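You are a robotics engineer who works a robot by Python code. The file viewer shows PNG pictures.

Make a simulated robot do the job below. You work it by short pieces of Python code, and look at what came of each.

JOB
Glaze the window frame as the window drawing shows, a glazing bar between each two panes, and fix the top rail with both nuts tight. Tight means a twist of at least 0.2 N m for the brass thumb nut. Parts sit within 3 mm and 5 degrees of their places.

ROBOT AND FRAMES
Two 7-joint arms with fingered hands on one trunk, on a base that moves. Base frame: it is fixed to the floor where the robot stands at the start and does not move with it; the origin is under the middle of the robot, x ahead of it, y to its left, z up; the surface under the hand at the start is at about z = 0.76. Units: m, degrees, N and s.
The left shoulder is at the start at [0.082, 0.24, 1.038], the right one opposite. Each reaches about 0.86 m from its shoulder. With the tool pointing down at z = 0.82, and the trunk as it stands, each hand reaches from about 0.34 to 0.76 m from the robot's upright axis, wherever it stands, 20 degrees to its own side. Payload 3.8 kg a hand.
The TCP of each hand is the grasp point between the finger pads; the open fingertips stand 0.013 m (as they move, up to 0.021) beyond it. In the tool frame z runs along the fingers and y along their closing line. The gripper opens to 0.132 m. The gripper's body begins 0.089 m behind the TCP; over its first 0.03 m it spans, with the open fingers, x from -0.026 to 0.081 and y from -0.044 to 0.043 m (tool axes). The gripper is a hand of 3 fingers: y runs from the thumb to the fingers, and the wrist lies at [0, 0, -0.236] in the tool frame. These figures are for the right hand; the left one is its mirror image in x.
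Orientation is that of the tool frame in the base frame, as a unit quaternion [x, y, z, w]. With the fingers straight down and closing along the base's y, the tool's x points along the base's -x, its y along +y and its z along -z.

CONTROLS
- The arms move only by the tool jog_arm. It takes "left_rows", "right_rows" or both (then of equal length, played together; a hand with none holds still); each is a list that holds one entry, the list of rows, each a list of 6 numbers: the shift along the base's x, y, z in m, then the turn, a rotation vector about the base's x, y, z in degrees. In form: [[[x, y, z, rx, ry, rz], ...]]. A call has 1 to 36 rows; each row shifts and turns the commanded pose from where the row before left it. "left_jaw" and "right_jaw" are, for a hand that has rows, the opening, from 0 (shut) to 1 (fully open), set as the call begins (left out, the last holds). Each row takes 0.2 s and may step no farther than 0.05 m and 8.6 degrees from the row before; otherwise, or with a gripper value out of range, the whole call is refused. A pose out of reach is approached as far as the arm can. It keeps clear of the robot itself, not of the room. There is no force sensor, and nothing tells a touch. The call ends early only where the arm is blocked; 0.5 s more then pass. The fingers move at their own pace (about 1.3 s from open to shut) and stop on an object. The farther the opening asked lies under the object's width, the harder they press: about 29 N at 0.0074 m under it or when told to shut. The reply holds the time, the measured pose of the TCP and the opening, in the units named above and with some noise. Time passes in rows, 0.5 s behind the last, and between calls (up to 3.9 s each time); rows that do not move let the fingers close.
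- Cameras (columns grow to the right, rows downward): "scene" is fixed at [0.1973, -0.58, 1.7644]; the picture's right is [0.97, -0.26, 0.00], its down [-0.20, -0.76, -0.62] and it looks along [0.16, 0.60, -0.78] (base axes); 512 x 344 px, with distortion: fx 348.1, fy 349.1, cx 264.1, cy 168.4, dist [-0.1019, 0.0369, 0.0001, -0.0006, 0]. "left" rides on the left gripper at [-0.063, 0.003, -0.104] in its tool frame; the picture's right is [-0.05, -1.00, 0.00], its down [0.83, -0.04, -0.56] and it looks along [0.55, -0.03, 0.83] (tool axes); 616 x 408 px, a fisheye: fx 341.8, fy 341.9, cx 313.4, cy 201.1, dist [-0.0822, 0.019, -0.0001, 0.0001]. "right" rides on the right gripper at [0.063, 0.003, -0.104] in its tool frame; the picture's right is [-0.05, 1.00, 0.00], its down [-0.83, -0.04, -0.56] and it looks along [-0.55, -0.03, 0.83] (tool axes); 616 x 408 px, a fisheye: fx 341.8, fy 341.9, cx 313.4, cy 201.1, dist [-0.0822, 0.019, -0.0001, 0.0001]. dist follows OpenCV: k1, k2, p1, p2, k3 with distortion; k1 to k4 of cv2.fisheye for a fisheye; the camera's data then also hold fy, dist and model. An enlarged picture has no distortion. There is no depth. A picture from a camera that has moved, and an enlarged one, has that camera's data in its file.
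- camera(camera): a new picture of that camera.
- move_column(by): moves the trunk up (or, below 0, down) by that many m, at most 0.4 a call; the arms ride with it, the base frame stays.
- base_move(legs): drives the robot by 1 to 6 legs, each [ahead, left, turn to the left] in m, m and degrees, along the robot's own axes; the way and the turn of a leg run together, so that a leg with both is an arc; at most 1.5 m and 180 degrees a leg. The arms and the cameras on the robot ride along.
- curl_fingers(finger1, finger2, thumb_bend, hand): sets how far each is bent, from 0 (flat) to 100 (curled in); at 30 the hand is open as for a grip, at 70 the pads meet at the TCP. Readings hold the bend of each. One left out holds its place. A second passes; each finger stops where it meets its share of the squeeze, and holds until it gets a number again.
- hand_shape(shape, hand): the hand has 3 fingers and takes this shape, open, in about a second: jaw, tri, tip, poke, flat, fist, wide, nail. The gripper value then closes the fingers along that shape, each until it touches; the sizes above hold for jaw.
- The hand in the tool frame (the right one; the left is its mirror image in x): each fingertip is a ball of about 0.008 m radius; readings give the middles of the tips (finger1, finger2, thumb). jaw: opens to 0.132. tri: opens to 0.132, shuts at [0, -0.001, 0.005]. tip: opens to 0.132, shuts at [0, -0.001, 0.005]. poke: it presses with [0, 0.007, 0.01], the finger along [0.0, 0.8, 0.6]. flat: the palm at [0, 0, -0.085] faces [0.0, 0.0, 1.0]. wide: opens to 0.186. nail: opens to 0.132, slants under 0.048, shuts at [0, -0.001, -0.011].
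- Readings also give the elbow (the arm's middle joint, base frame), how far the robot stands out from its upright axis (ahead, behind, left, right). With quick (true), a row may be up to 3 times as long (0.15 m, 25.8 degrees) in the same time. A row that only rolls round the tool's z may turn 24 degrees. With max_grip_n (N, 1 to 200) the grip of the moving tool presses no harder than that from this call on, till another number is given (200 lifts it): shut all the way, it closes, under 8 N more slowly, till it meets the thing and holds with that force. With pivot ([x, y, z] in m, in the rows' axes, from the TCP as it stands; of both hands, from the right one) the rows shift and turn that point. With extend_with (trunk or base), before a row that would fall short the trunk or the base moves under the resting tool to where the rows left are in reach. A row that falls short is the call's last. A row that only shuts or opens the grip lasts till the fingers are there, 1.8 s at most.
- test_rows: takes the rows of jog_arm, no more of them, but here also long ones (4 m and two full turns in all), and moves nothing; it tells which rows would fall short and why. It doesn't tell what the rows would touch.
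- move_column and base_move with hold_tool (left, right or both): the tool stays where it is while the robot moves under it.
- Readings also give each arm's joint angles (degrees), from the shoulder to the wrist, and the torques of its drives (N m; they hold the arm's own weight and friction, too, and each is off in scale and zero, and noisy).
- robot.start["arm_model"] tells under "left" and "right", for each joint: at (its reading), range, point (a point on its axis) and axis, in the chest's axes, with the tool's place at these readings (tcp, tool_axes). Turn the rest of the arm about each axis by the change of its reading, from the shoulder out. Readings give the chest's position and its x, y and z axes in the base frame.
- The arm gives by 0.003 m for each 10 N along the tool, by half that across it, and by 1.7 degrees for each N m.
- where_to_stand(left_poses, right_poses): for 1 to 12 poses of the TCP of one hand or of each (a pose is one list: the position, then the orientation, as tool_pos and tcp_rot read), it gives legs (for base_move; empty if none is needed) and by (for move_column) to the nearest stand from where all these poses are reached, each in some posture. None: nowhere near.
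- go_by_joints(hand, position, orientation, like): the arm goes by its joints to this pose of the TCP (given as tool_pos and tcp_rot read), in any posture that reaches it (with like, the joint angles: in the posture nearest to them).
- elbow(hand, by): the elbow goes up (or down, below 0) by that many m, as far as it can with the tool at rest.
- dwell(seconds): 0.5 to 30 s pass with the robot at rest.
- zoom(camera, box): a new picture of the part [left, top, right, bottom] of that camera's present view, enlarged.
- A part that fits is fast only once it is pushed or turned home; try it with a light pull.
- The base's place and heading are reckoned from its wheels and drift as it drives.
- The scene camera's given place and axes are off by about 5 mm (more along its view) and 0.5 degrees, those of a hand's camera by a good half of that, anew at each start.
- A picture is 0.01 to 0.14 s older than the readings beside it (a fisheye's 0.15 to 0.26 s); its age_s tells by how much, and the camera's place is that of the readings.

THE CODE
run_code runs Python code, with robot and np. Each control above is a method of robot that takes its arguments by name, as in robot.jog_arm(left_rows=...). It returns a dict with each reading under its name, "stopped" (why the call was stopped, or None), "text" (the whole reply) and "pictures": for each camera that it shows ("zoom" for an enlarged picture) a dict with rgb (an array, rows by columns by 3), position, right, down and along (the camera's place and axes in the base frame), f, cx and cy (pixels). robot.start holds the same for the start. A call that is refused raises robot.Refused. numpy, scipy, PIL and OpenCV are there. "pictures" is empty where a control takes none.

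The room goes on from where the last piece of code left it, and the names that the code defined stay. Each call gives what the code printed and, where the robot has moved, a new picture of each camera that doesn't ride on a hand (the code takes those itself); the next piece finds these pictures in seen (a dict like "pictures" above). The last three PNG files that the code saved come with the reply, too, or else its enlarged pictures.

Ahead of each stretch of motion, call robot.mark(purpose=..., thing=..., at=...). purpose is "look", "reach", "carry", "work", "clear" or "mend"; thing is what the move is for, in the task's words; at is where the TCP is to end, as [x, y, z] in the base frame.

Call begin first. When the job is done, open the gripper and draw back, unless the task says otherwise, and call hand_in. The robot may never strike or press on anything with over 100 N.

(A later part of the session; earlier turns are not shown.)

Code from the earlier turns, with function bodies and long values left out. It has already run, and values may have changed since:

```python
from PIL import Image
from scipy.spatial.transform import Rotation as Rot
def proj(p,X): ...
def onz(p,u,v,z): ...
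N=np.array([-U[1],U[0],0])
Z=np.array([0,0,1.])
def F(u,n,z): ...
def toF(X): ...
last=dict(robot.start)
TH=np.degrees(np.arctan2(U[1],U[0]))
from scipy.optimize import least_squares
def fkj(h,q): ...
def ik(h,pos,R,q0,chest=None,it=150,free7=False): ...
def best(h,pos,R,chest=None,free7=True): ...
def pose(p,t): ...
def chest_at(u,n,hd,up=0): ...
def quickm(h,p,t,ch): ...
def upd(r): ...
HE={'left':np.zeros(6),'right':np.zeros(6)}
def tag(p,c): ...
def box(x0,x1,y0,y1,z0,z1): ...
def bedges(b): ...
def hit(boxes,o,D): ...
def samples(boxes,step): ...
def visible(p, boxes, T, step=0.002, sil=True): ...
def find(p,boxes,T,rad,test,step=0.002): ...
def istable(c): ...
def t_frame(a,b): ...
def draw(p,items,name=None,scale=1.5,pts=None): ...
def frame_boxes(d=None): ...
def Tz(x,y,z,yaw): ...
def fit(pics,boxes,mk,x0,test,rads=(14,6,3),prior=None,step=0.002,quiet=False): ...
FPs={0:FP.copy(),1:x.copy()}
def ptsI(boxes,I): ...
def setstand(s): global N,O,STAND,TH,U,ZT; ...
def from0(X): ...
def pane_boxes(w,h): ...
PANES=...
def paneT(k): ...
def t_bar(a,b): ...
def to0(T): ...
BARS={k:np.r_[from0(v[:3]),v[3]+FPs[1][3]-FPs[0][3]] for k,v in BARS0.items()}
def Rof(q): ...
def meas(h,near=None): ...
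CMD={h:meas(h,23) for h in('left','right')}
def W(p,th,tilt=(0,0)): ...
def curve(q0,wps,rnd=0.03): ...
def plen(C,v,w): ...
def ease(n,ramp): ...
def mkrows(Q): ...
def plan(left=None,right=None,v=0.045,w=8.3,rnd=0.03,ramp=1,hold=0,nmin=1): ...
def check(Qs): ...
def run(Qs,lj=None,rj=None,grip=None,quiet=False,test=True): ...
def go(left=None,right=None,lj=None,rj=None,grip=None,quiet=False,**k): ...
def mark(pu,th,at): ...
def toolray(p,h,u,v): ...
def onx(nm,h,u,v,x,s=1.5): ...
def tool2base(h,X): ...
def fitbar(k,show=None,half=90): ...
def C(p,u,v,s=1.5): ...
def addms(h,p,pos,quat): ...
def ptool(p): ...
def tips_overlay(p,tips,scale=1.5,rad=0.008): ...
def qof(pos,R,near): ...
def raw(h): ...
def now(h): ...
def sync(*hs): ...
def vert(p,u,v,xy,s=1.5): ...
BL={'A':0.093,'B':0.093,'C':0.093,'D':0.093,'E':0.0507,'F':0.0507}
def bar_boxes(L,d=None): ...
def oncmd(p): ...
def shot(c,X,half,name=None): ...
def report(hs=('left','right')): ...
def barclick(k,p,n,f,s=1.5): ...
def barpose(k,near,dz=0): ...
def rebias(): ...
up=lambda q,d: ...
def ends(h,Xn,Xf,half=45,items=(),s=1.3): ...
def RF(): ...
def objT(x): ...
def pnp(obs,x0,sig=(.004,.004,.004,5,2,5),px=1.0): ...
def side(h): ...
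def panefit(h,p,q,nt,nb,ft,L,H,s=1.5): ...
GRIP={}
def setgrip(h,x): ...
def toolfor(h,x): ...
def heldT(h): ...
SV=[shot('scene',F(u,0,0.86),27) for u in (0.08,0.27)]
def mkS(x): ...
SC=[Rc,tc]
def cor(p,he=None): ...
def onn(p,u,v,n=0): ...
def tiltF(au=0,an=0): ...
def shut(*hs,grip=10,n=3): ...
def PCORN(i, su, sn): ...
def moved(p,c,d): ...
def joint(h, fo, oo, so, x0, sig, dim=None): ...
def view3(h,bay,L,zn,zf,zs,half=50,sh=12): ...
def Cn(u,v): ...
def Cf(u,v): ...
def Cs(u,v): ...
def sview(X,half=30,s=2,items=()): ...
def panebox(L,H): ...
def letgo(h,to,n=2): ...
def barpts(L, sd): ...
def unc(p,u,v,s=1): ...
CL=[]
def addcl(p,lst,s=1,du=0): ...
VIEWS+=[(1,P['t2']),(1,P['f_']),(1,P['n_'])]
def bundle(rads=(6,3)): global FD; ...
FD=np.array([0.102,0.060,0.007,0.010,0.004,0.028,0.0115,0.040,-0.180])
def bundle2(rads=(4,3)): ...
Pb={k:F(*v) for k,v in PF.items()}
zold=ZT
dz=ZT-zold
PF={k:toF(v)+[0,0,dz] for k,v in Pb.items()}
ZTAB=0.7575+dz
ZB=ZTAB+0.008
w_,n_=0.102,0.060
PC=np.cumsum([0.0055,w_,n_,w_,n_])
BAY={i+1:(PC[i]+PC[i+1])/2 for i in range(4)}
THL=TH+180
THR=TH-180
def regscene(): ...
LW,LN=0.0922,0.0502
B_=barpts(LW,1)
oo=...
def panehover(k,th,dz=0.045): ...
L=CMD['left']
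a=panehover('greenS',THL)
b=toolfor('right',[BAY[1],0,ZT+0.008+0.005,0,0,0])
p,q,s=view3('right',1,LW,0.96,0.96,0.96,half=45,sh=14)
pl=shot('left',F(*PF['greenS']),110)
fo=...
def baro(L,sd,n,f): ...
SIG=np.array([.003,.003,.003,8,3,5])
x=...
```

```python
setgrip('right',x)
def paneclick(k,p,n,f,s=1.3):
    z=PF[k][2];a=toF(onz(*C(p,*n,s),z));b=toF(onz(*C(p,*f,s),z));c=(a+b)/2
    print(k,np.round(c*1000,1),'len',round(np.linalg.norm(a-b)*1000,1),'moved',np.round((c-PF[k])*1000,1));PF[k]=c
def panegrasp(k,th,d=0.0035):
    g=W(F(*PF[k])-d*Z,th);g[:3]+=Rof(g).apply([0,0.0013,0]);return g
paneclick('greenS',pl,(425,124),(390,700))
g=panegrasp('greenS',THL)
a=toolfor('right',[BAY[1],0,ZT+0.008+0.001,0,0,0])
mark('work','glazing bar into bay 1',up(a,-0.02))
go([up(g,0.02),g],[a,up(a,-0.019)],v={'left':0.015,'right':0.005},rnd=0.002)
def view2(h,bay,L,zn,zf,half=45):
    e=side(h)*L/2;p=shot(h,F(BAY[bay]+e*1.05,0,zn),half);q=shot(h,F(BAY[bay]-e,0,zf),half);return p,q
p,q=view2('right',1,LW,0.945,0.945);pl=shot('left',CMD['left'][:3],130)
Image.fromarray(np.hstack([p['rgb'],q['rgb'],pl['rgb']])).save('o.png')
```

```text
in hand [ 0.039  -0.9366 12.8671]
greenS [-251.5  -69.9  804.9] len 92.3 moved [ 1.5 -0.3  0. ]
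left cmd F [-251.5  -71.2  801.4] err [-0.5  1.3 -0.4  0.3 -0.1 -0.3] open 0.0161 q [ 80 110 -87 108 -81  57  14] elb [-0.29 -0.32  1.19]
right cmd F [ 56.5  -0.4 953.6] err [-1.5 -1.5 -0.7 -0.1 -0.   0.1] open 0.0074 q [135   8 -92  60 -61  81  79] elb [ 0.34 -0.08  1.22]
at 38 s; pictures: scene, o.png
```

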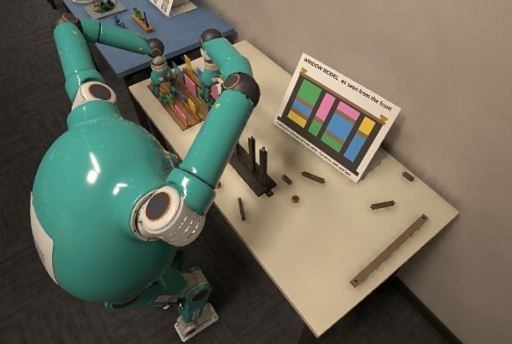

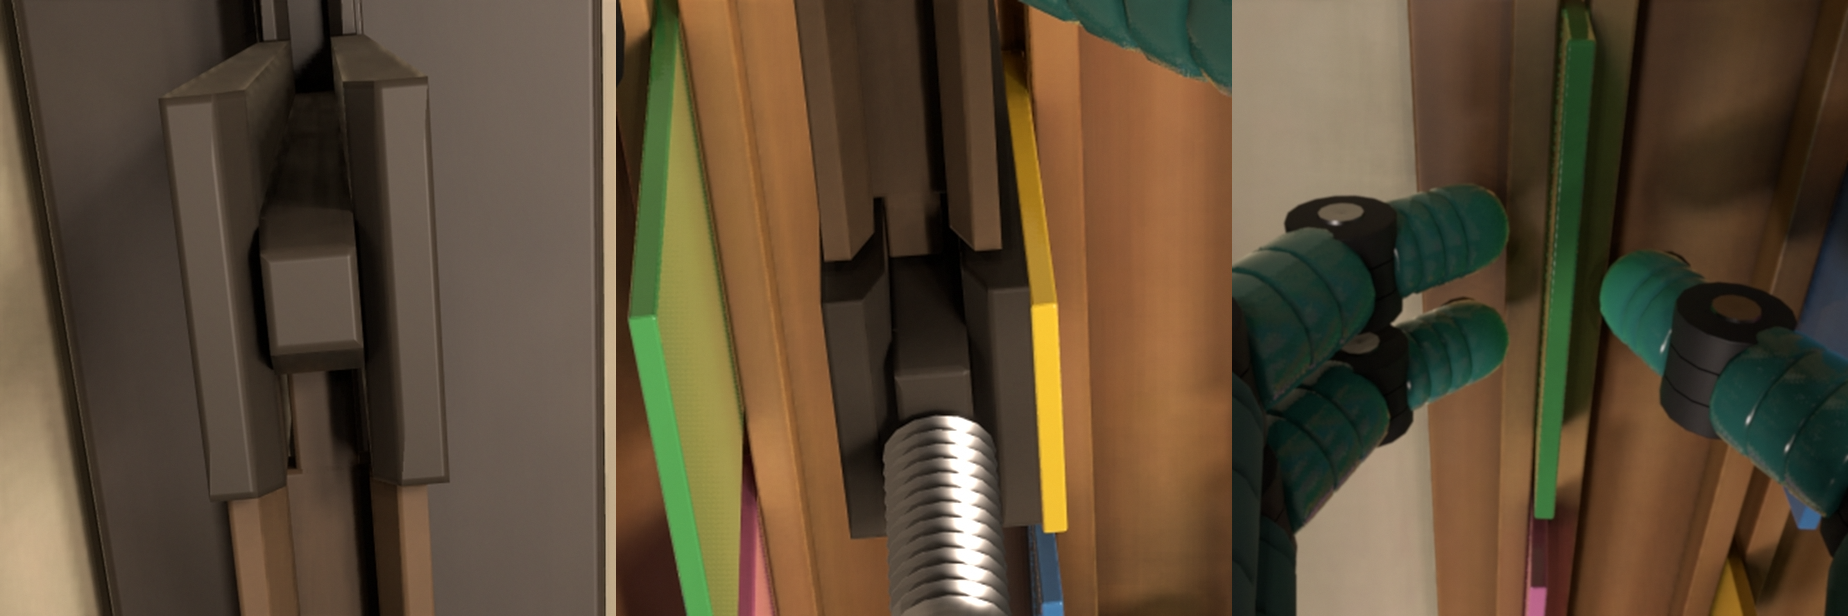

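```python
b=CMD['right'].copy();b[2]=0.8665
go(right=[b],v=0.016)
p1=shot('right',tool2base('right',[0,0,0.01]),140)
def jaws(lj=None,rj=None,grip=None,n=4):
    kw={}
    if lj is not None: kw.update(left_rows=[[[0]*6]*n],left_jaw=float(lj/0.132))
    if rj is not None: kw.update(right_rows=[[[0]*6]*n],right_jaw=float(rj/0.132))
    if grip: kw['max_grip_n']=grip
    upd(robot.jog_arm(**kw));print('open',last['left_opening'],last['right_opening'])
Image.fromarray(p1['rgb']).save('o.png')
```

```text
right cmd F [ 56.5  -0.4 866.5] err [-0.4 -1.3 -0.7 -0.1 -0.   0.2] open 0.0074 q [128   6 -96  61 -66  74  80] elb [ 0.34 -0.07  1.17]
at 40 s; pictures: scene, o.png
```

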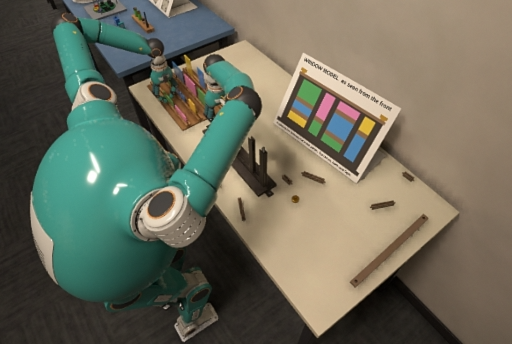

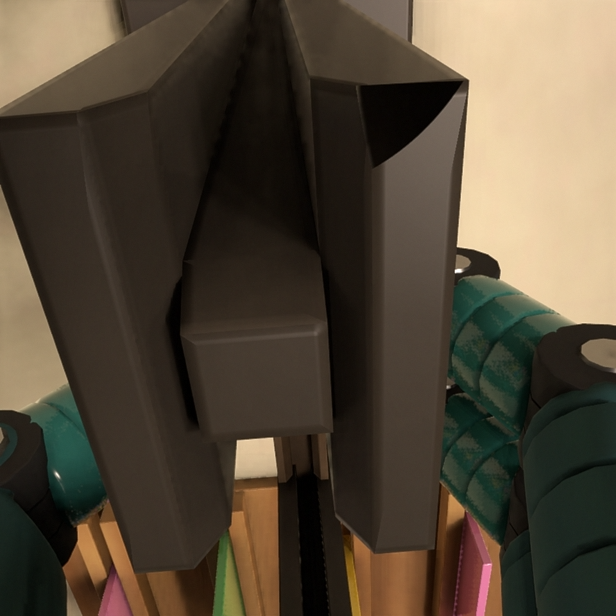

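```python
mark('clear','glazing bar in bay 1; left hand grips the green pane',CMD['right'])
jaws(lj=0,rj=0.026,grip=25,n=3)
p1=shot('right',F(0.03,0,0.83),60);pl=shot('left',CMD['left'][:3],130)
Image.fromarray(np.hstack([draw(p1,[(bar_boxes(LW),objT([BAY[1],0,0.825,0,0,0]),(0,255,0))],None,1),pl['rgb']])).save('o.png')
```

```text
open 0.001 0.0246
at 42 s; pictures: scene, o.png
```

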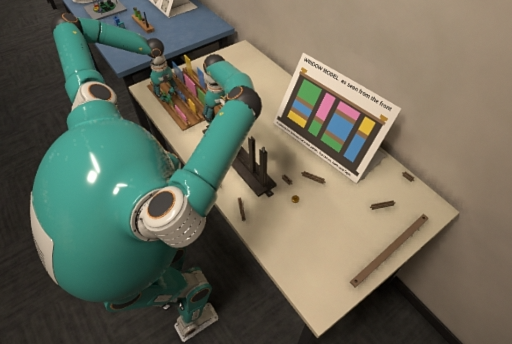

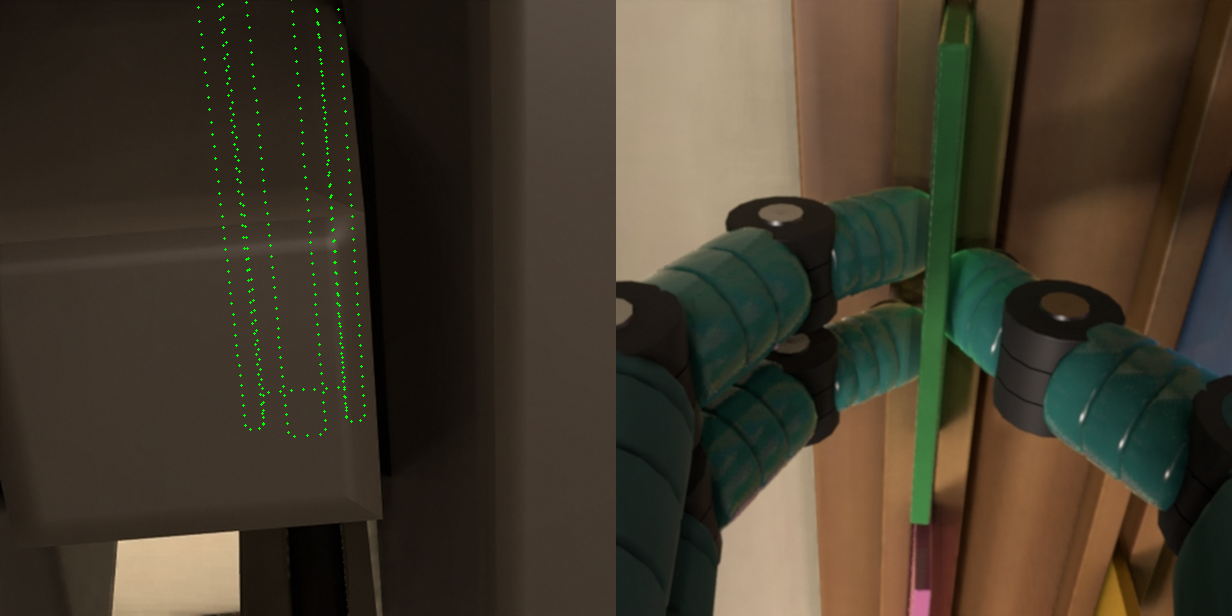

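```python
def nomgrip(h,H,tilt=3.0,d=0.0035):
    # expected pose of a pane in the hand (bottom middle), for the present turn of the hand
    Rt=Rof(W([0,0,0],CMD[h][3])).as_matrix();sg=np.sign(-(Rt[:,1]@N))
    R=(RF()*Rot.from_rotvec([np.radians(tilt*sg),0,0])).as_matrix();top=Rt@np.array([0,-0.0013,0])+d*Z
    GRIP[h]=(Rt.T@R,Rt.T@(top-H*R[:,2]))
nomgrip('left',0.039)
L=CMD['left'];R_=CMD['right']
a=toolfor('left',[BAY[3],0,ZT+0.006,0,0,0]);b=barpose('D',-222);b[2]=ZTAB+0.055
mark('carry','short green pane to bay 3; right hand to a long glazing bar',a)
go([up(L,0.08),W(F(-0.12,-0.03,1.03),THL),up(a,0.035),a],[up(R_,0.14),W(F(0.36,0.11,1.0),-230),up(b,0.08),b],rnd=0.035,ramp=2,rj=0.028)
p,q,s=view3('left',3,LW,0.96,0.975,0.97,sh=14)
pr=shot('right',BARS['D'][:3],110);a=draw(pr,[(bar_boxes(LW),Tz(*BARS['D']),(0,255,0))],None,1)
s2=shot('scene',F(0.056,0,0.82),14);b=draw(s2,[(bar_boxes(LW),objT([BAY[1],0,0.825,0,0,0]),(0,255,0))],None,1.78)
Image.fromarray(np.hstack([a,b[:616]])).save('o2.png')
```

```text
left cmd F [218.5  -1.5 992.3] err [ 0.7  1.8  0.5 -0.1 -0.1 -0.2] open 0.0009 q [120  48 -73 103 -72  93  81] elb [-0.07 -0.06  1.21]
right cmd F [411.7 165.9 813.9] err [-1.2 -1.5 -1.8 -0.   0.   0.1] open 0.0266 q [110  50 -98  76 -78  70  22] elb [ 0.6  -0.05  1.15]
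at 46 s; pictures: scene, o.png, o2.png
```

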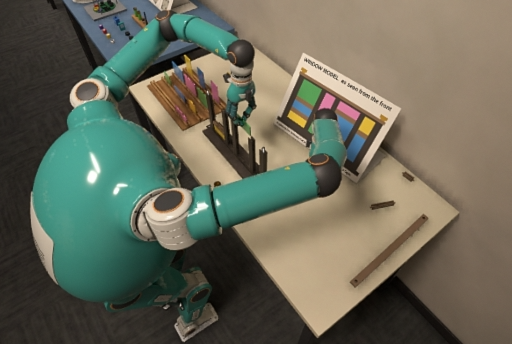

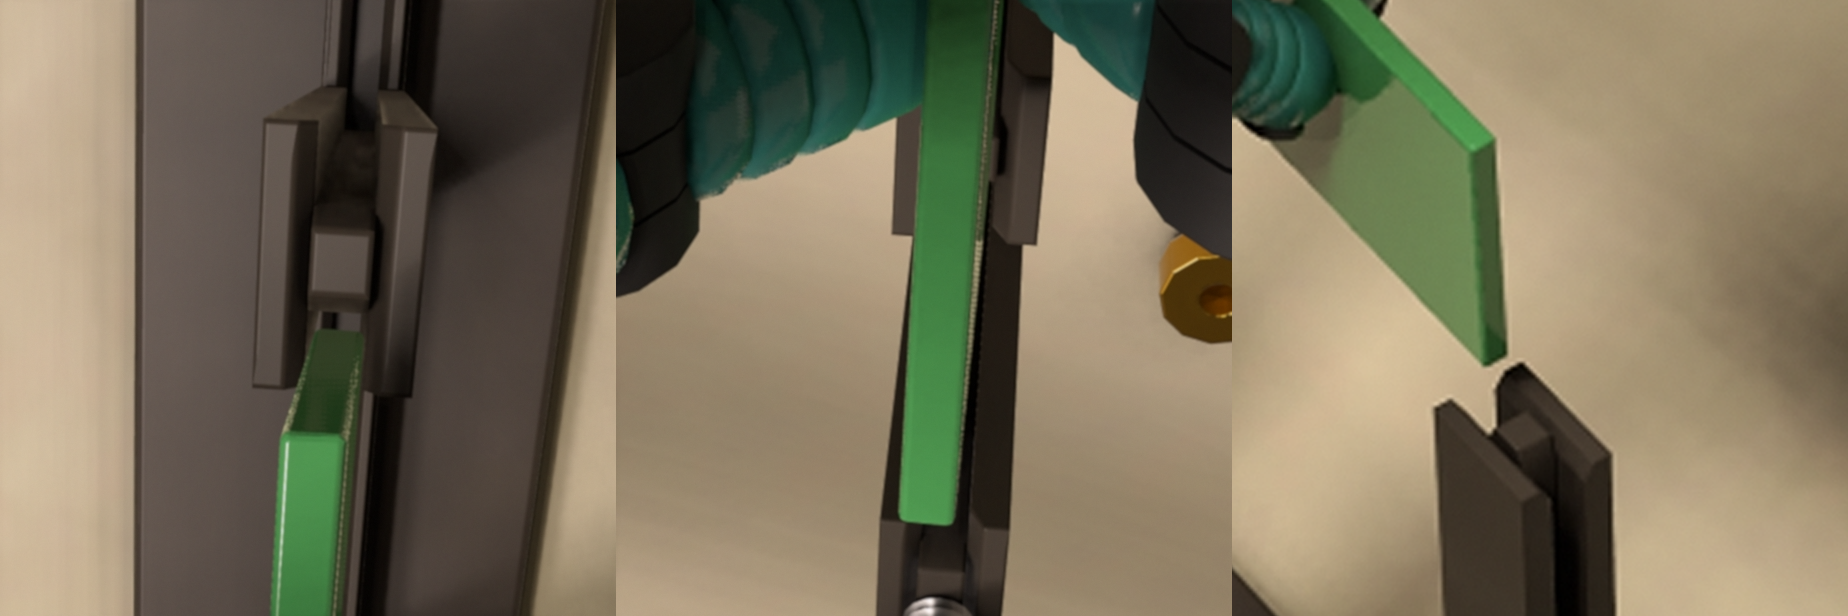

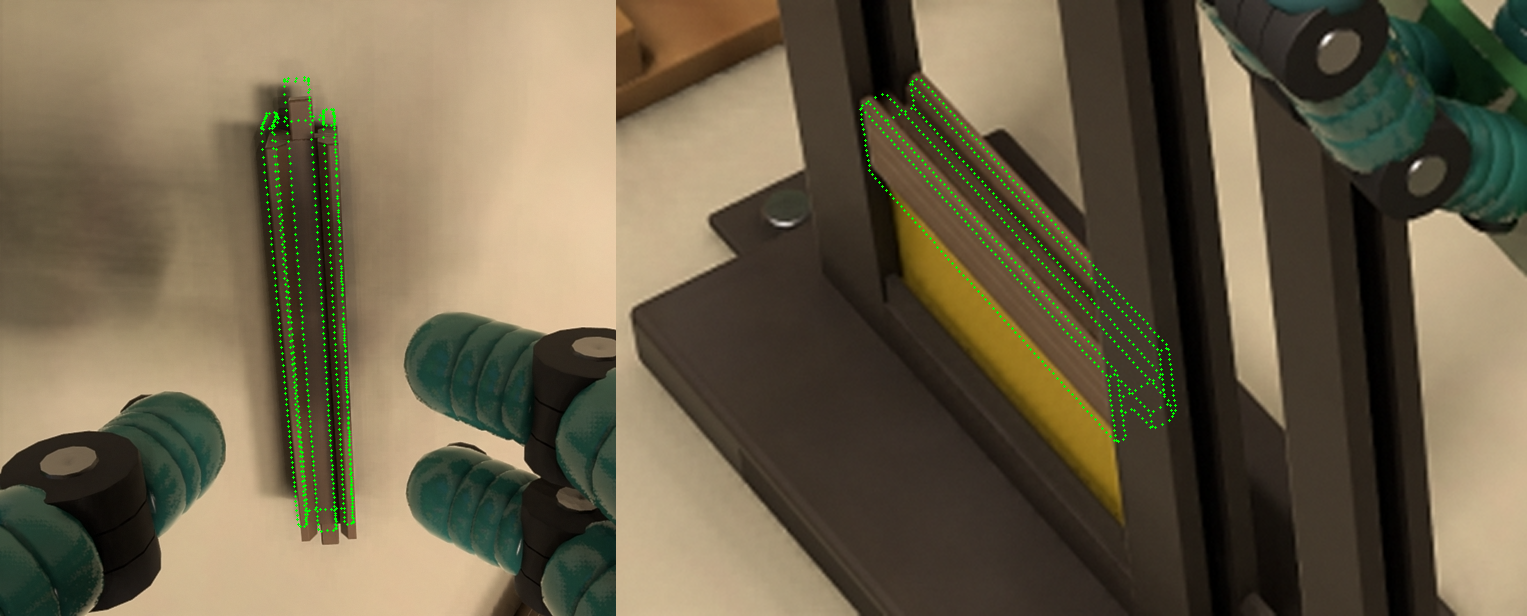

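```python
def paneo(L,H,nt,nb,ft,st=None,sb=None):
    e=side('left')*L/2
    return [([e,0,H],Cn(*nt))]+([([e,0,0],Cn(*nb))] if nb else [])+[([-e,0,H],Cf(*ft))],([([L/2,0,H],Cs(*st))] if st else [])+([([L/2,0,0],Cs(*sb))] if sb else [])
fo=[(PCORN(3,-1,-1),Cn(264,122)),(PCORN(3,-1,1),Cn(437,131)),(PCORN(3,1,-1),Cn(252,386)),(PCORN(3,1,1),Cn(412,397)),(PCORN(4,1,-1),Cf(892,234)),(PCORN(4,1,1),Cf(1036,245)),(PCORN(4,-1,1),Cf(1052,77)),(PCORN(5,-1,-1),Cf(880,520)),(PCORN(5,-1,1),Cf(1009,529))]
x=joint('left',fo,*paneo(LW,0.0395,(313,433),(339,330),(926,524),(1482,146),(1496,360)),[BAY[3],0,ZT+0.006,0,0,0],SIG,0.002)
barclick('D',pr,(299,99),(330,544),1)
```

```text
part [217.64   0.19 959.28   1.58   0.45  -0.17] +- [0.09 0.08 0.24 0.17 0.14 0.06] dH 1.47 
hand off [-1.16  0.25  2.41  0.13  0.04  0.01] res [-0.3 -3.3  0.2 -1.8  0.3  1.3 -0.2  0.4 -0.9  0.6  0.4  0.2  0.4 -0.7 -1.   1.1  0.3  1.8 -0.8  2.   0.7  2.1  0.8 -3.1 -2.5 -5.7 -1.5  0.9]
D [  0.5695   0.0964   0.7669 137.949 ] len 0.09339574836008592 moved [-2.7673  1.9067  0.      0.0742]
at 46 s; pictures: none, as the robot has not moved
```

```python
for pc,uv in [((4,-1,-1),(1434,408)),((4,-1,1),(1521,363)),((4,1,-1),(1521,504)),((4,1,1),(1612,455))]:
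    pp,u,v=Cs(*uv);print(pc,(proj(pp,F(*PCORN(*pc)))-[u,v]))
for L_ in (0.0915,0.0922,0.093,0.0936):
    x=joint('left',fo,*paneo(L_,0.0395,(313,433),(339,330),(926,524),(1482,146),(1496,360)),[BAY[3],0,ZT+0.006,0,0,0],SIG,0.002)
x=joint('left',fo,*paneo(LW,0.0395,(313,433),(339,330),(926,524)),[BAY[3],0,ZT+0.006,0,0,0],SIG,0.0005)
```

```text
(4, -1, -1) [-0.8522  0.6408]
(4, -1, 1) [ 0.0832 -0.2862]
(4, 1, -1) [ 0.3023 -1.0701]
(4, 1, 1) [-0.5716 -0.4244]
part [217.54   0.27 958.61   1.63   0.31  -0.13] +- [0.09 0.08 0.24 0.17 0.14 0.06] dH 2.28 
hand off [-1.07  0.26  2.31  0.16  0.06  0.01] res [-0.3 -4.2  0.3 -2.6  0.2  0.7 -0.2 -0.2 -1.1  1.   0.3  0.6  0.3 -0.4 -1.2  1.8  0.2  2.5 -1.2  3.4  1.1  3.3  1.5 -5.1 -4.3 -9.2 -2.5  1.3]
part [217.64   0.19 959.28   1.58   0.45  -0.17] +- [0.09 0.08 0.24 0.17 0.14 0.06] dH 1.47 
hand off [-1.16  0.25  2.41  0.13  0.04  0.01] res [-0.3 -3.3  0.2 -1.8  0.3  1.3 -0.2  0.4 -0.9  0.6  0.4  0.2  0.4 -0.7 -1.   1.1  0.3  1.8 -0.8  2.   0.7  2.1  0.8 -3.1 -2.5 -5.7 -1.5  0.9]
part [217.75   0.09 960.07   1.53   0.63  -0.22] +- [0.09 0.08 0.24 0.17 0.14 0.06] dH 0.53 
hand off [-1.26  0.23  2.52  0.1   0.01  0.01] res [-0.3 -2.3  0.1 -0.8  0.4  2.  -0.3  1.1 -0.7  0.2  0.5 -0.3  0.5 -0.9 -0.8  0.3  0.5  0.9 -0.2  0.5  0.2  0.6  0.1 -0.9 -0.4 -1.6 -0.4  0.3]
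part [217.82   0.03 960.67   1.48   0.77  -0.26] +- [0.09 0.08 0.24 0.17 0.14 0.06] dH -0.17 
hand off [-1.33  0.22  2.6   0.07 -0.01  0.  ] res [-0.3 -1.6  0.  -0.1  0.4  2.6 -0.3  1.6 -0.5 -0.1  0.6 -0.7  0.5 -1.1 -0.6 -0.4  0.6  0.3  0.2 -0.6 -0.2 -0.6 -0.4  0.8  1.2  1.3  0.4 -0.1]
part [217.11   0.08 961.46   1.44   0.62  -0.23] +- [0.13 0.1  0.63 0.2  0.17 0.06] dH 0.17 
hand off [-1.29  0.27  2.57  0.07  0.05  0.01] res [-0.3 -2.   0.1 -0.4  0.4  2.3 -0.3  1.4 -0.6 -0.   0.5 -0.5  0.5 -1.  -0.7 -0.1  0.5  0.7  0.  -0.  -0.   0.1  0.  -0.1]
at 46 s; pictures: none, as the robot has not moved
```

```python
LW,LN=0.0931,0.0511
for k in BL: BL[k]=LW if BL[k]>0.07 else LN
x=joint('left',fo,*paneo(LW,0.0395,(313,433),(339,330),(926,524),(1482,146),(1496,360)),[BAY[3],0,ZT+0.006,0,0,0],SIG,0.002)
setgrip('left',x)
def barclick(k,p,n,f,s=1):
    zs=np.arange(ZB-0.002,ZB+0.0061,0.0002);z=zs[np.argmin([abs(np.linalg.norm(onz(*C(p,*n,s),z)-onz(*C(p,*f,s),z))-BL[k]) for z in zs])]
    z=(z*2+ZB+0.002)/3
    a=onz(*C(p,*n,s),z);b=onz(*C(p,*f,s),z);c=(a+b)/2;ang=np.degrees(np.arctan2(*(a-b)[[1,0]]))
    new=np.array([c[0],c[1],z-0.002,BARS[k][3]+(ang-BARS[k][3]+90)%180-90]);print(k,new,'len',np.linalg.norm(a-b),'moved',(new-BARS[k])*[1e3,1e3,1e3,1]);BARS[k]=new
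def barpose(k,near):
    th=near+(BARS[k][3]-near+90)%180-90;b=W([*BARS[k][:2],BARS[k][2]+0.0082],th);b[:3]+=Rof(b).apply([0,0.0005,0]);return b
barclick('D',pr,(299,99),(330,544),1)
a=toolfor('left',[BAY[3],0,ZT+0.0015,0,0,0]);b=barpose('D',-222)
mark('work','short green pane into bay 3; right hand reaches its bar',a)
go([a],[up(b,0.02),b],v={'left':0.004,'right':0.015},rnd=0.005)
p,q,s=view3('left',3,LW,0.955,0.972,0.965,half=45)
pr=shot('right',CMD['right'][:3],130);Image.fromarray(pr['rgb']).save('o2.png')
```

```text
part [217.76   0.08 960.17   1.52   0.65  -0.23] +- [0.09 0.08 0.24 0.17 0.14 0.06] dH 0.42 
hand off [-1.27  0.23  2.53  0.09  0.01  0.01] res [-0.3 -2.2  0.1 -0.7  0.4  2.1 -0.3  1.2 -0.7  0.1  0.5 -0.4  0.5 -1.  -0.7  0.2  0.5  0.8 -0.2  0.3  0.1  0.4  0.  -0.6 -0.1 -1.1 -0.3  0.2]
in hand [-0.7401 -3.2419 31.9805]
D [  0.5696   0.0963   0.7671 137.949 ] len 0.09322824304941128 moved [ 0.0815 -0.0879  0.2667  0.    ]
left cmd F [218.9  -0.7 984.3] err [-1.3  1.6 -0.1  0.1  0.  -0.4] open 0.0009 q [119  48 -73 103 -72  93  80] elb [-0.08 -0.07  1.2 ]
right cmd F [408.8 164.5 775.3] err [-0.1  0.2 -1.  -0.3 -0.  -0. ] open 0.0269 q [107  48 -99  74 -79  67  22] elb [ 0.59 -0.04  1.12]
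at 47 s; pictures: scene, o.png, o2.png
```

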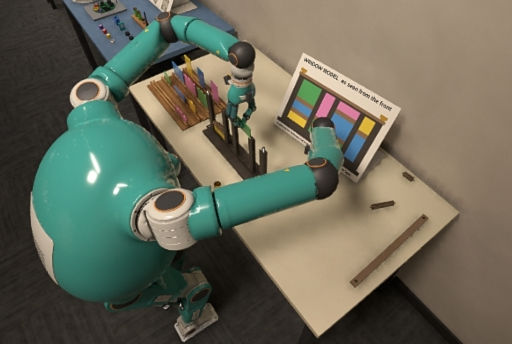

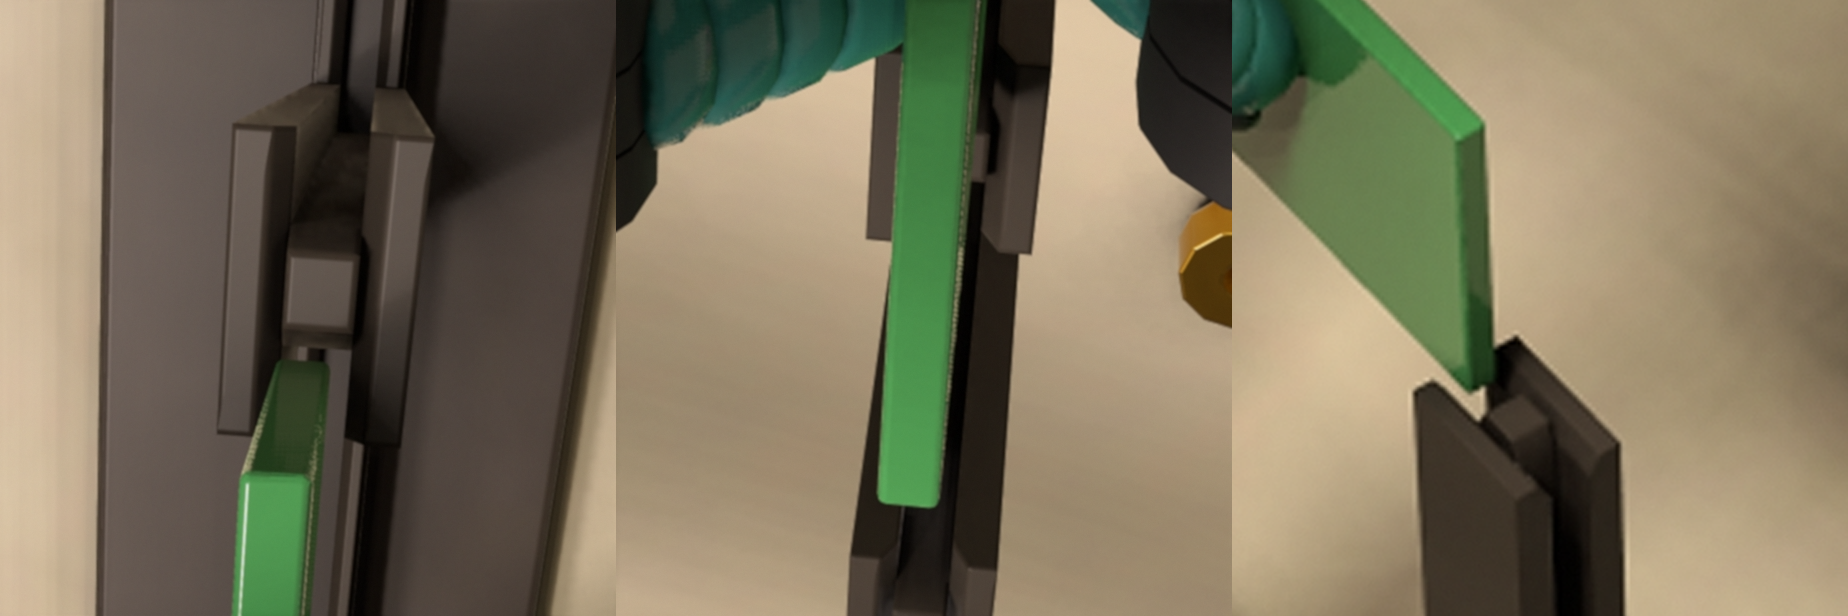

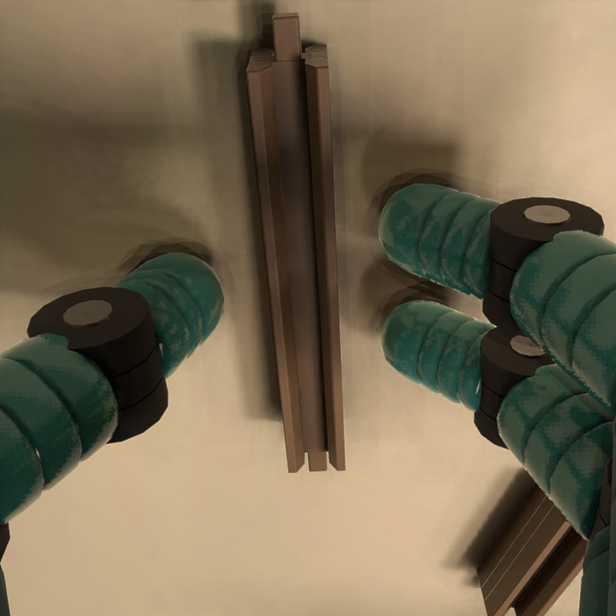

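```python
fo=[(PCORN(3,-1,-1),Cn(233,125)),(PCORN(3,-1,1),Cn(434,138)),(PCORN(3,1,-1),Cn(217,433)),(PCORN(3,1,1),Cn(401,446)),(PCORN(4,1,-1),Cf(866,239)),(PCORN(4,1,1),Cf(1031,253)),(PCORN(4,-1,1),Cf(1050,65)),(PCORN(5,-1,-1),Cf(850,556)),(PCORN(5,-1,1),Cf(997,569))]
x=joint('left',fo,*paneo(LW,0.0395,(275,474),(302,362),(908,506),(1470,131),(1483,387)),[BAY[3],0,ZT+0.002,0,0,0],SIG,0.001)
```

```text
part [218.29  -0.89 952.38   0.18   0.11   0.13] +- [0.08 0.07 0.2  0.16 0.12 0.05] dH 0.16 
hand off [-1.36 -0.63  2.27  0.19 -0.25  0.09] res [-0.3 -0.7  0.2  0.5 -0.3  1.5 -0.3  2.3 -0.2 -1.   0.9 -0.   2.3 -0.5 -0.5 -0.8  0.7  0.1  0.8 -1.  -0.9 -1.6 -2.1  1.2  3.6  2.1  1.8 -0.7]
at 47 s; pictures: none, as the robot has not moved
```

```python
x[3:]=0;setgrip('left',x)
a=toolfor('left',[BAY[3],0,ZT+0.0005,0,0,0])
go([a,up(a,-0.0145)],v=0.004,rnd=0.0005)
p,q,s=view3('left',3,LW,0.955,0.965,0.955)
```

```text
in hand [-0.951  -2.3399 31.8714]
left cmd F [219.1   0.2 968.7] err [-1.3  2.   0.4 -0.1  0.1 -0.5] open 0.0009 q [117  48 -74 103 -74  92  80] elb [-0.07 -0.06  1.19]
at 48 s; pictures: scene, o.png
```

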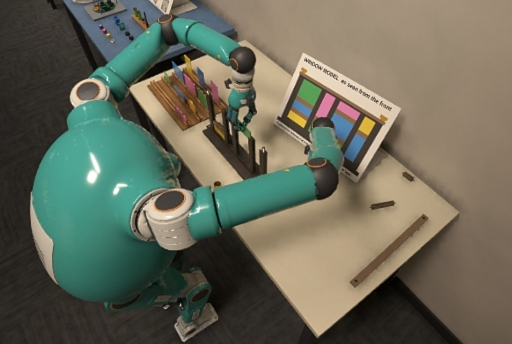

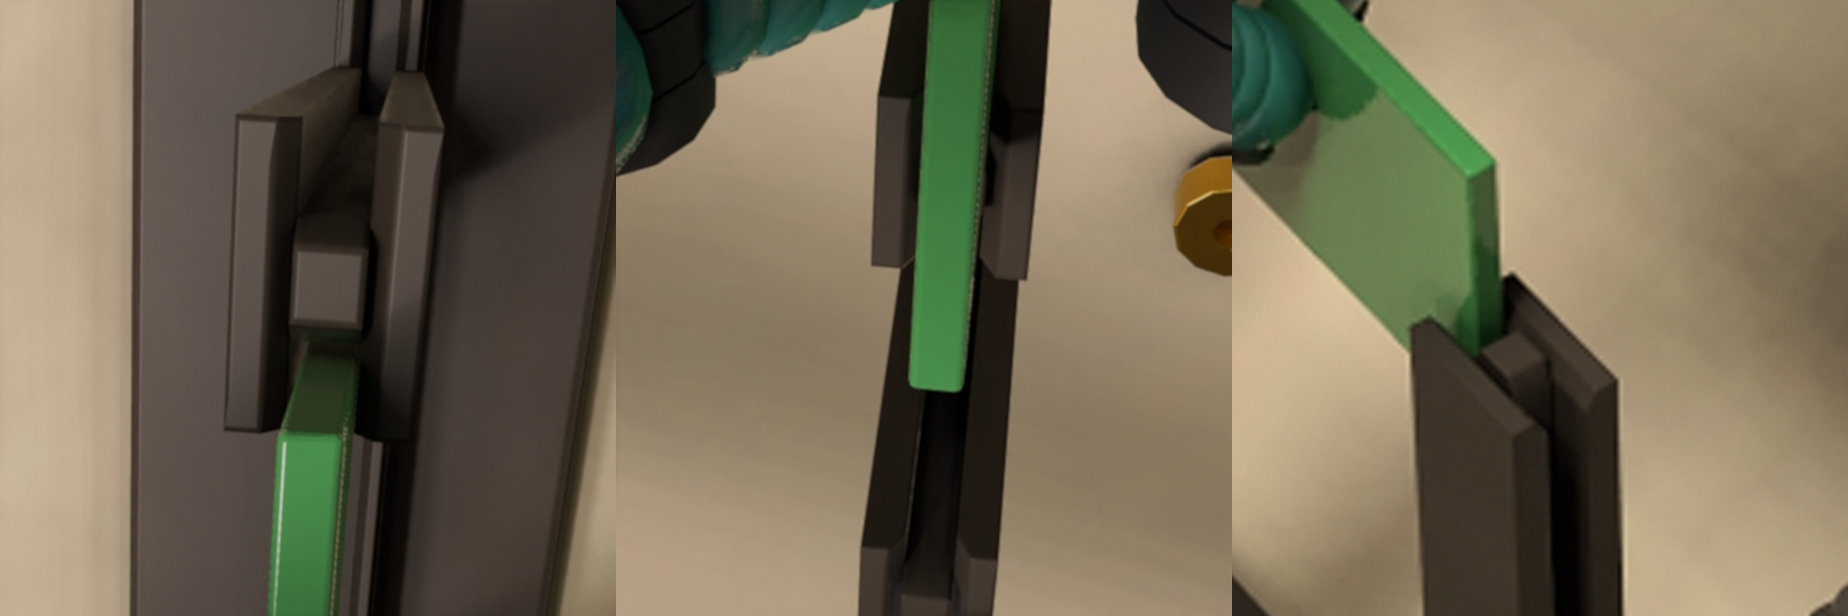

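```python
b=CMD['left'].copy();b[2]=0.8645;b[:3]-=0.0004*N
go([b],v=0.016)
s=sview(F(0.22,0,0.85),22,1.5,[(panebox(LW,.04),heldT('left'),(255,0,255))])
```

```text
left cmd F [219.1  -0.2 864.5] err [-1.1  1.8 -0.3  0.1  0.1 -0.5] open 0.0008 q [108  45 -80 105 -85  83  81] elb [-0.07 -0.06  1.13]
at 50 s; pictures: scene, o.png
```

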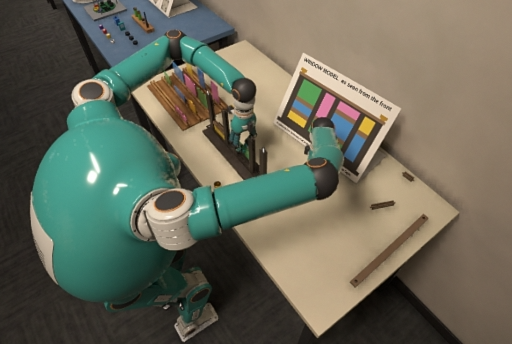

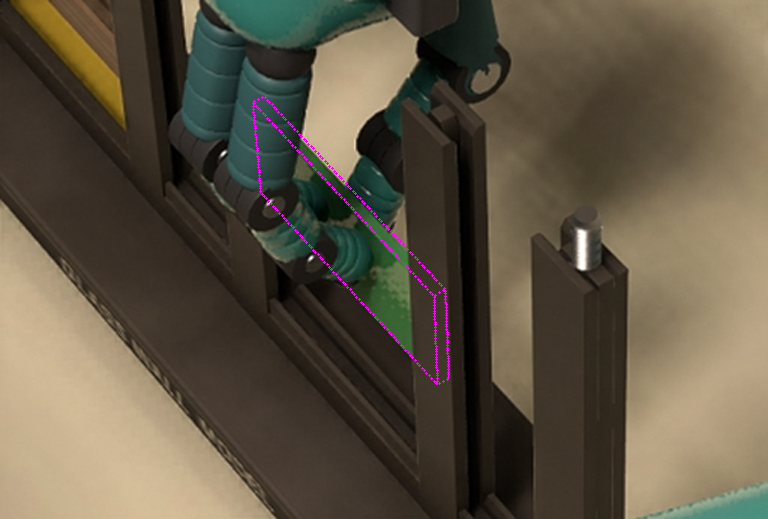

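```python
mark('clear','green pane in bay 3; right hand grips its bar',CMD['left'])
jaws(lj=0.013,rj=0,grip=15,n=5)
s=shot('scene',F(0.22,0,0.82),16);pr=shot('right',CMD['right'][:3],130)
a=draw(s,[(panebox(LW,.0395),objT([BAY[3],0,0.784,0,0,0]),(255,0,255))],None,1.78)
Image.fromarray(np.hstack([a[:616],pr['rgb']])).save('o.png');print(last['right_fingertips'])
```

```text
open 0.0131 0.0075
[[0.0121, 0.011, 0.0049], [-0.0113, 0.0121, 0.0048], [0.0, -0.012, 0.0048]]
at 52 s; pictures: scene, o.png
```

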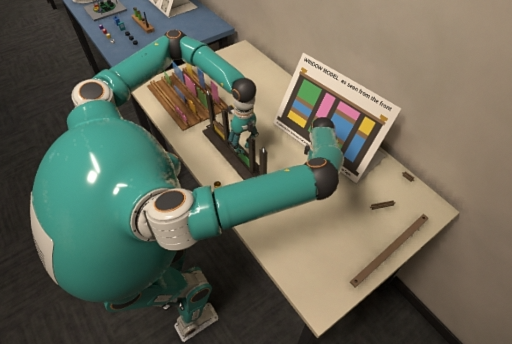

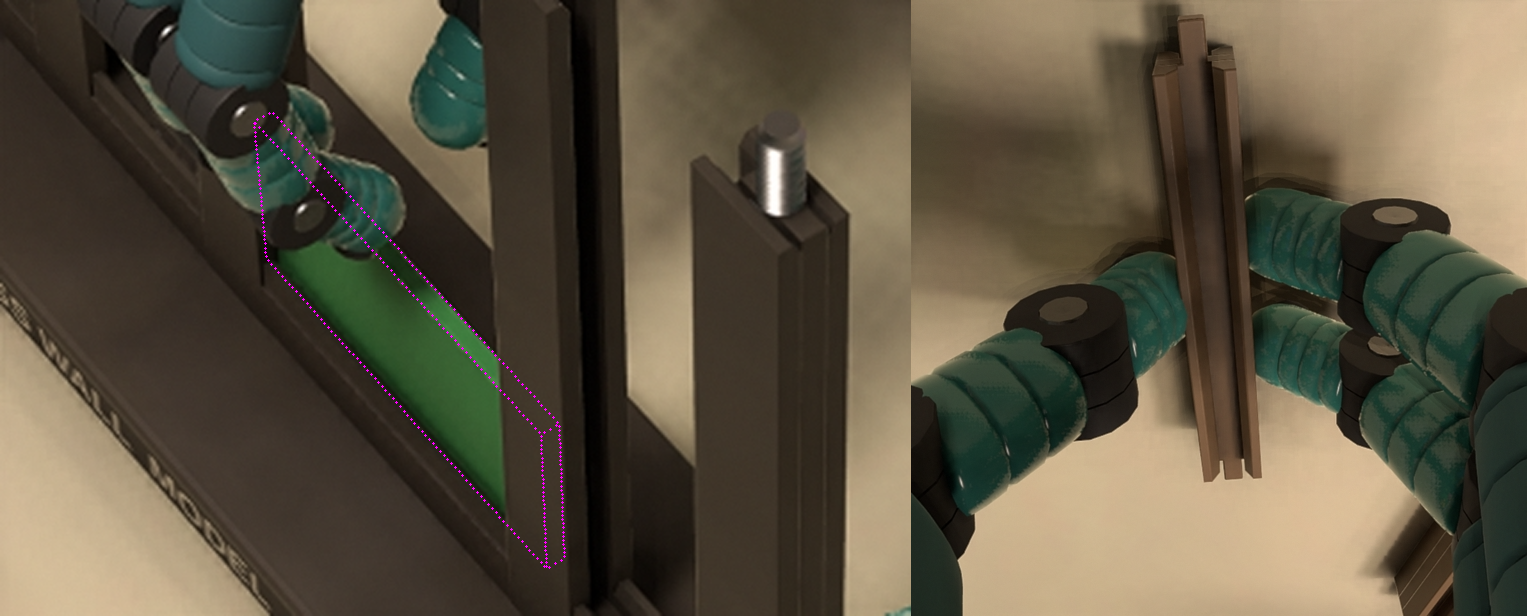

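```python
def inhand(pr,n,f,L,du=0):
    global p,q
    p=q=pr;sh_=lambda l,d:[(a[0]-du+d,a[1]) if a else None for a in l]
    yaw=CMD['right'][3]-THR
    x=pnp(baro(L,1,sh_(n,0),sh_(f,616)),[*toF(CMD['right'][:3]-0.008*Z),0,0,yaw],sig=(.003,.003,.002,3,1.5,5));setgrip('right',x)
inhand(pr,[(1153,76),(1237,70),None,(1232,45),(1193,19)],[(1204,482),(1262,477),(1234,478)],LW,911)
L=CMD['left'];R_=CMD['right']
a=panehover('blueW',THL,0.03);b=toolfor('right',[BAY[3],0,ZT+0.008+0.005,0,0,0])
mark('carry','glazing bar to bay 3; left hand to the tall blue pane',b)
go([up(L,0.14),W(F(-0.1,0.02,1.01),THL),up(a,0.06),a],[up(R_,0.12),W(F(0.37,0.12,1.01),-230),up(b,0.035),b],rnd={'left':0.035,'right':0.03},ramp=2)
p,q=view2('right',3,LW,0.96,0.96)
pl=shot('left',F(*PF['blueW'])+0.02*N,140)
Image.fromarray(np.hstack([p['rgb'],q['rgb'],draw(pl,[(pane_boxes(*PANES[k][3:]),paneT(k),(255,255,255)) for k in ('yelT',)],None,1)])).save('o.png')
```

```text
pose [408.36 164.63 766.93   2.26  -0.43  27.06] +- [0.17 0.1  0.46 0.62 0.4  0.1 ] res [ 0.3  0.4  0.6 -0.6  0.8  0.1 -1.5  0.2  0.2 -0.6 -0.1 -0.1 -0.3  0.7]
in hand [-0.3269 -0.2853  8.3898]
left cmd F [-369.7   41.   871.4] err [-0.7  1.4 -0.1  0.1 -0.  -0.5] open 0.0131 q [ 86  92 -78  61 -73  79 -14] elb [-0.27 -0.24  1.15]
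right cmd F [219.    0.  972.1] err [-1.3 -2.5 -2.3  0.   0.2 -0.1] open 0.0072 q [134  40 -93  98 -64  76  83] elb [ 0.51 -0.05  1.26]
at 56 s; pictures: scene, o.png
```

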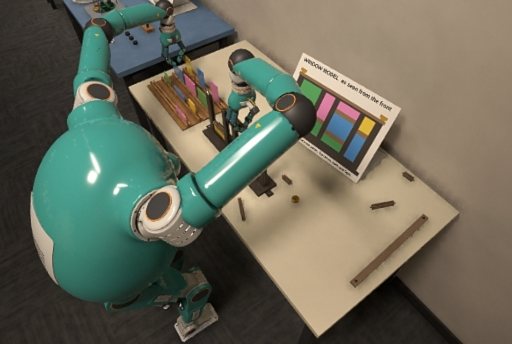

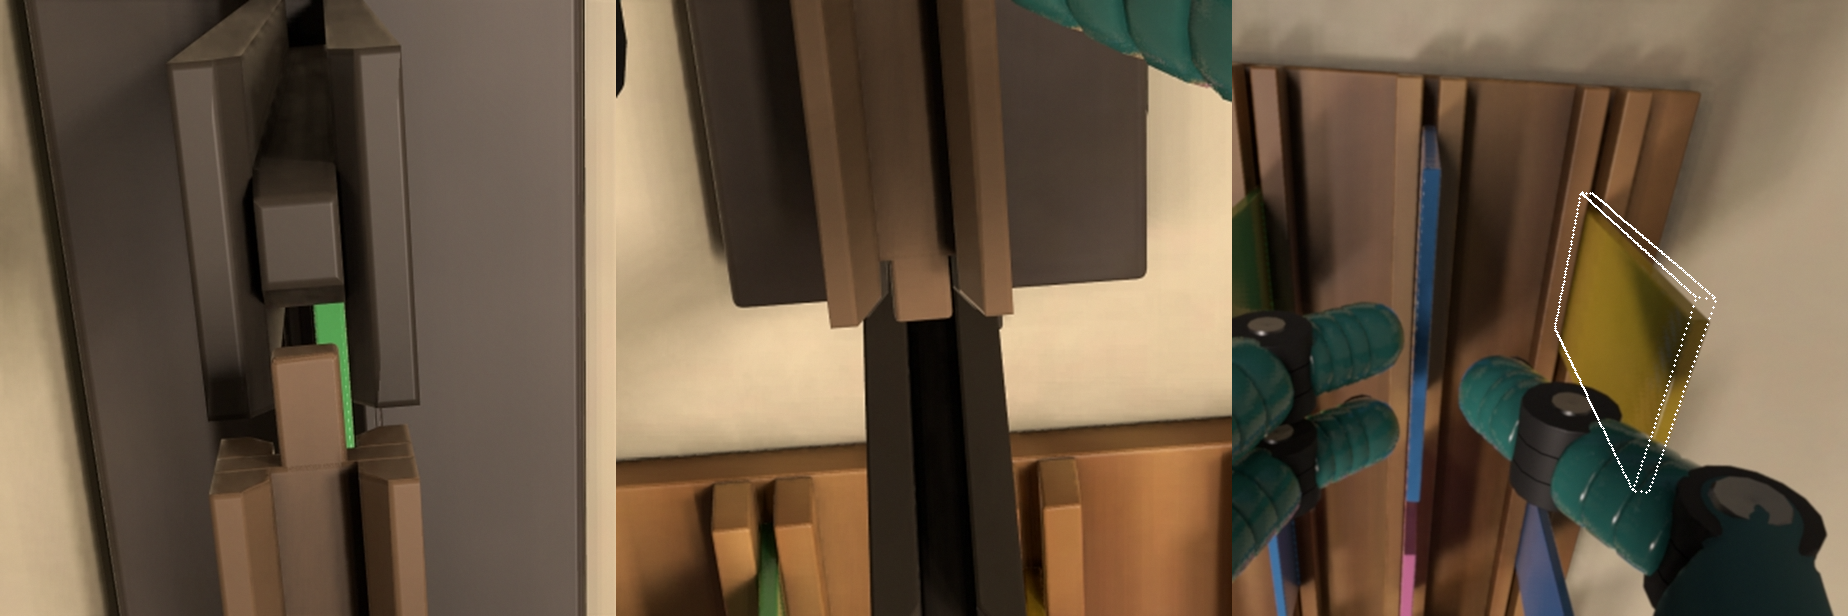

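```python
BASE=lambda su,sn:np.array([PC[0]-0.028 if su<0 else PC[4]+0.028,sn*0.04,ZT-0.18])
fo=[(PCORN(4,1,1),Cn(169,64)),(PCORN(4,1,-1),Cn(401,46)),(PCORN(4,-1,1),Cn(208,420)),(PCORN(4,-1,-1),Cn(419,404)),(PCORN(3,-1,-1),Cf(1003,327)),(BASE(-1,1),Cf(734,307)),(BASE(-1,-1),Cf(1147,277))]
x=joint('right',fo,baro(LW,1,[(210,495),(420,480),(220,439),(406,425),(306,357)],[(831,327),(1013,314),(924,319)]),[],[BAY[3],0,ZT+0.013,0,0,0],SIG)
paneclick('blueW',pl,(1431-1232,169),(1413-1232,500),1)
print('yelT top',toF(onz(*C(pl,1702-1232,312,1),PF['yelT'][2]))*1000,PF['yelT'])
```

```text
part [218.47  -0.49 960.77   1.04   1.47   0.54] +- [0.07 0.05 0.2  0.21 0.15 0.05] dH 0.0 
hand off [ 0.28 -0.65 -2.58  0.3  -0.23  0.29] res [-4.4 -2.9  2.9 -2.2 -1.9  4.1  2.5  5.1  1.7 -5.7 -1.6 -0.3  0.7  3.7  0.2  1.8  0.1 -0.8  1.2  0.5  0.4 -1.  -1.3 -0.6  0.2  0.3 -0.1 -1.6 -0.6
  1.4]
blueW [-365.6   40.1  841.4] len 92.6 moved [ 4.1 -0.8  0. ]
yelT top [-391.7318   96.157   864.3533] [-0.3697  0.096   0.8644]
at 56 s; pictures: none, as the robot has not moved
```

```python
q2=shot('right',F(0.10,0,ZT),45)
Image.fromarray(q2['rgb']).save('o.png')
x=joint('right',fo[:5],baro(LW,1,[(210,495),(420,480),(220,439),(406,425),(306,357)],[(831,327),(1013,314),(924,319)]),[],[BAY[3],0,ZT+0.013,0,0,0],SIG)
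```

```text
part [218.42  -0.5  961.48   0.76   0.54   0.58] +- [0.07 0.05 0.22 0.25 0.18 0.05] dH 0.0 
hand off [ 0.09 -0.63 -1.85 -0.68 -0.31  0.34] res [-2.3 -1.8  1.7 -0.7 -1.   1.7  1.1  2.7  0.6 -2.   0.2  1.8  0.1 -0.8  1.2  0.5  0.4 -1.  -1.3 -0.6  0.2  0.3 -0.1 -1.6 -0.6  1.4]
at 56 s; pictures: o.png
```

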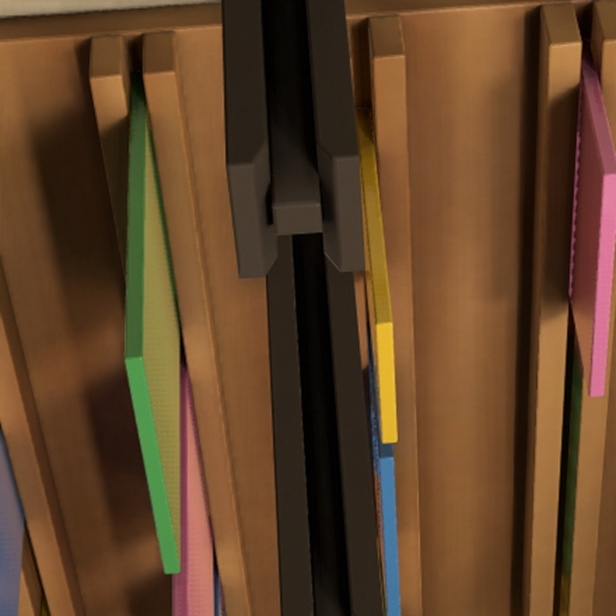

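```python
fo2=fo[:4]+[(PCORN(2,1,1),C(q2,227,165,1)),(PCORN(2,1,-1),C(q2,358,155,1)),(PCORN(2,-1,1),C(q2,239,278,1)),(PCORN(2,-1,-1),C(q2,364,270,1))]
oo=baro(LW,1,[(210,495),(420,480),(220,439),(406,425),(306,357)],[(831,327),(1013,314),(924,319)])
x=joint('right',fo2,oo,[],[BAY[3],0,ZT+0.013,0,0,0],SIG)
x=joint('right',fo2+fo[4:5],oo,[],[BAY[3],0,ZT+0.013,0,0,0],SIG)
```

```text
part [218.64  -0.19 963.15   0.71   1.14   0.23] +- [0.07 0.05 0.24 0.24 0.17 0.04] dH 0.0 
hand off [ 0.4  -0.31 -0.19 -0.13 -0.05 -0.01] res [-1.8  0.4  0.  -0.   1.2 -0.   1.2 -0.2 -1.7 -0.2  0.7  0.6 -0.3  0.   0.8 -0.6  0.2  1.8  0.1 -0.8  1.2  0.5  0.4 -0.9 -1.3 -0.6  0.2  0.3 -0.1
 -1.7 -0.6  1.4]
part [218.59  -0.3  961.51   1.06   1.72   0.31] +- [0.07 0.05 0.22 0.24 0.17 0.04] dH 0.0 
hand off [ 0.44 -0.48 -1.84  0.54 -0.16  0.07] res [ -4.4  -1.2   1.8  -1.5  -0.7   3.8   2.6   4.   -3.4   3.3  -0.6   4.9  -2.2   2.   -0.8   2.2   6.3 -15.    0.2   1.8   0.1  -0.8   1.2   0.5
   0.4  -1.   -1.3  -0.6   0.2   0.3  -0.1  -1.6  -0.6   1.4]
at 56 s; pictures: none, as the robot has not moved
```

```python
setgrip('right',x)
g=panegrasp('blueW',THL,0.0028)
a=toolfor('right',[BAY[3],0,ZT+0.008+0.0015,0,0,0])
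mark('work','glazing bar into bay 3',up(a,-0.02))
go([up(g,0.02),g],[a,up(a,-0.019)],v={'left':0.015,'right':0.005},rnd=0.001)
p,q=view2('right',3,LW,0.945,0.945);pl=shot('left',CMD['left'][:3]+0.02*N,170)
Image.fromarray(np.hstack([p['rgb'],q['rgb'],pl['rgb']])).save('o.png')
```

```text
in hand [-0.1995 -0.0637 10.5849]
left cmd F [-365.6   38.8  838.6] err [-2.1  1.6 -0.1  0.2 -0.1 -0.3] open 0.0131 q [ 83  92 -78  62 -72  75 -14] elb [-0.27 -0.24  1.15]
right cmd F [218.6   0.5 951.8] err [-0.9 -2.  -1.7 -0.1  0.2  0.1] open 0.0072 q [133  38 -94  96 -64  76  84] elb [ 0.5  -0.05  1.25]
at 58 s; pictures: scene, o.png
```

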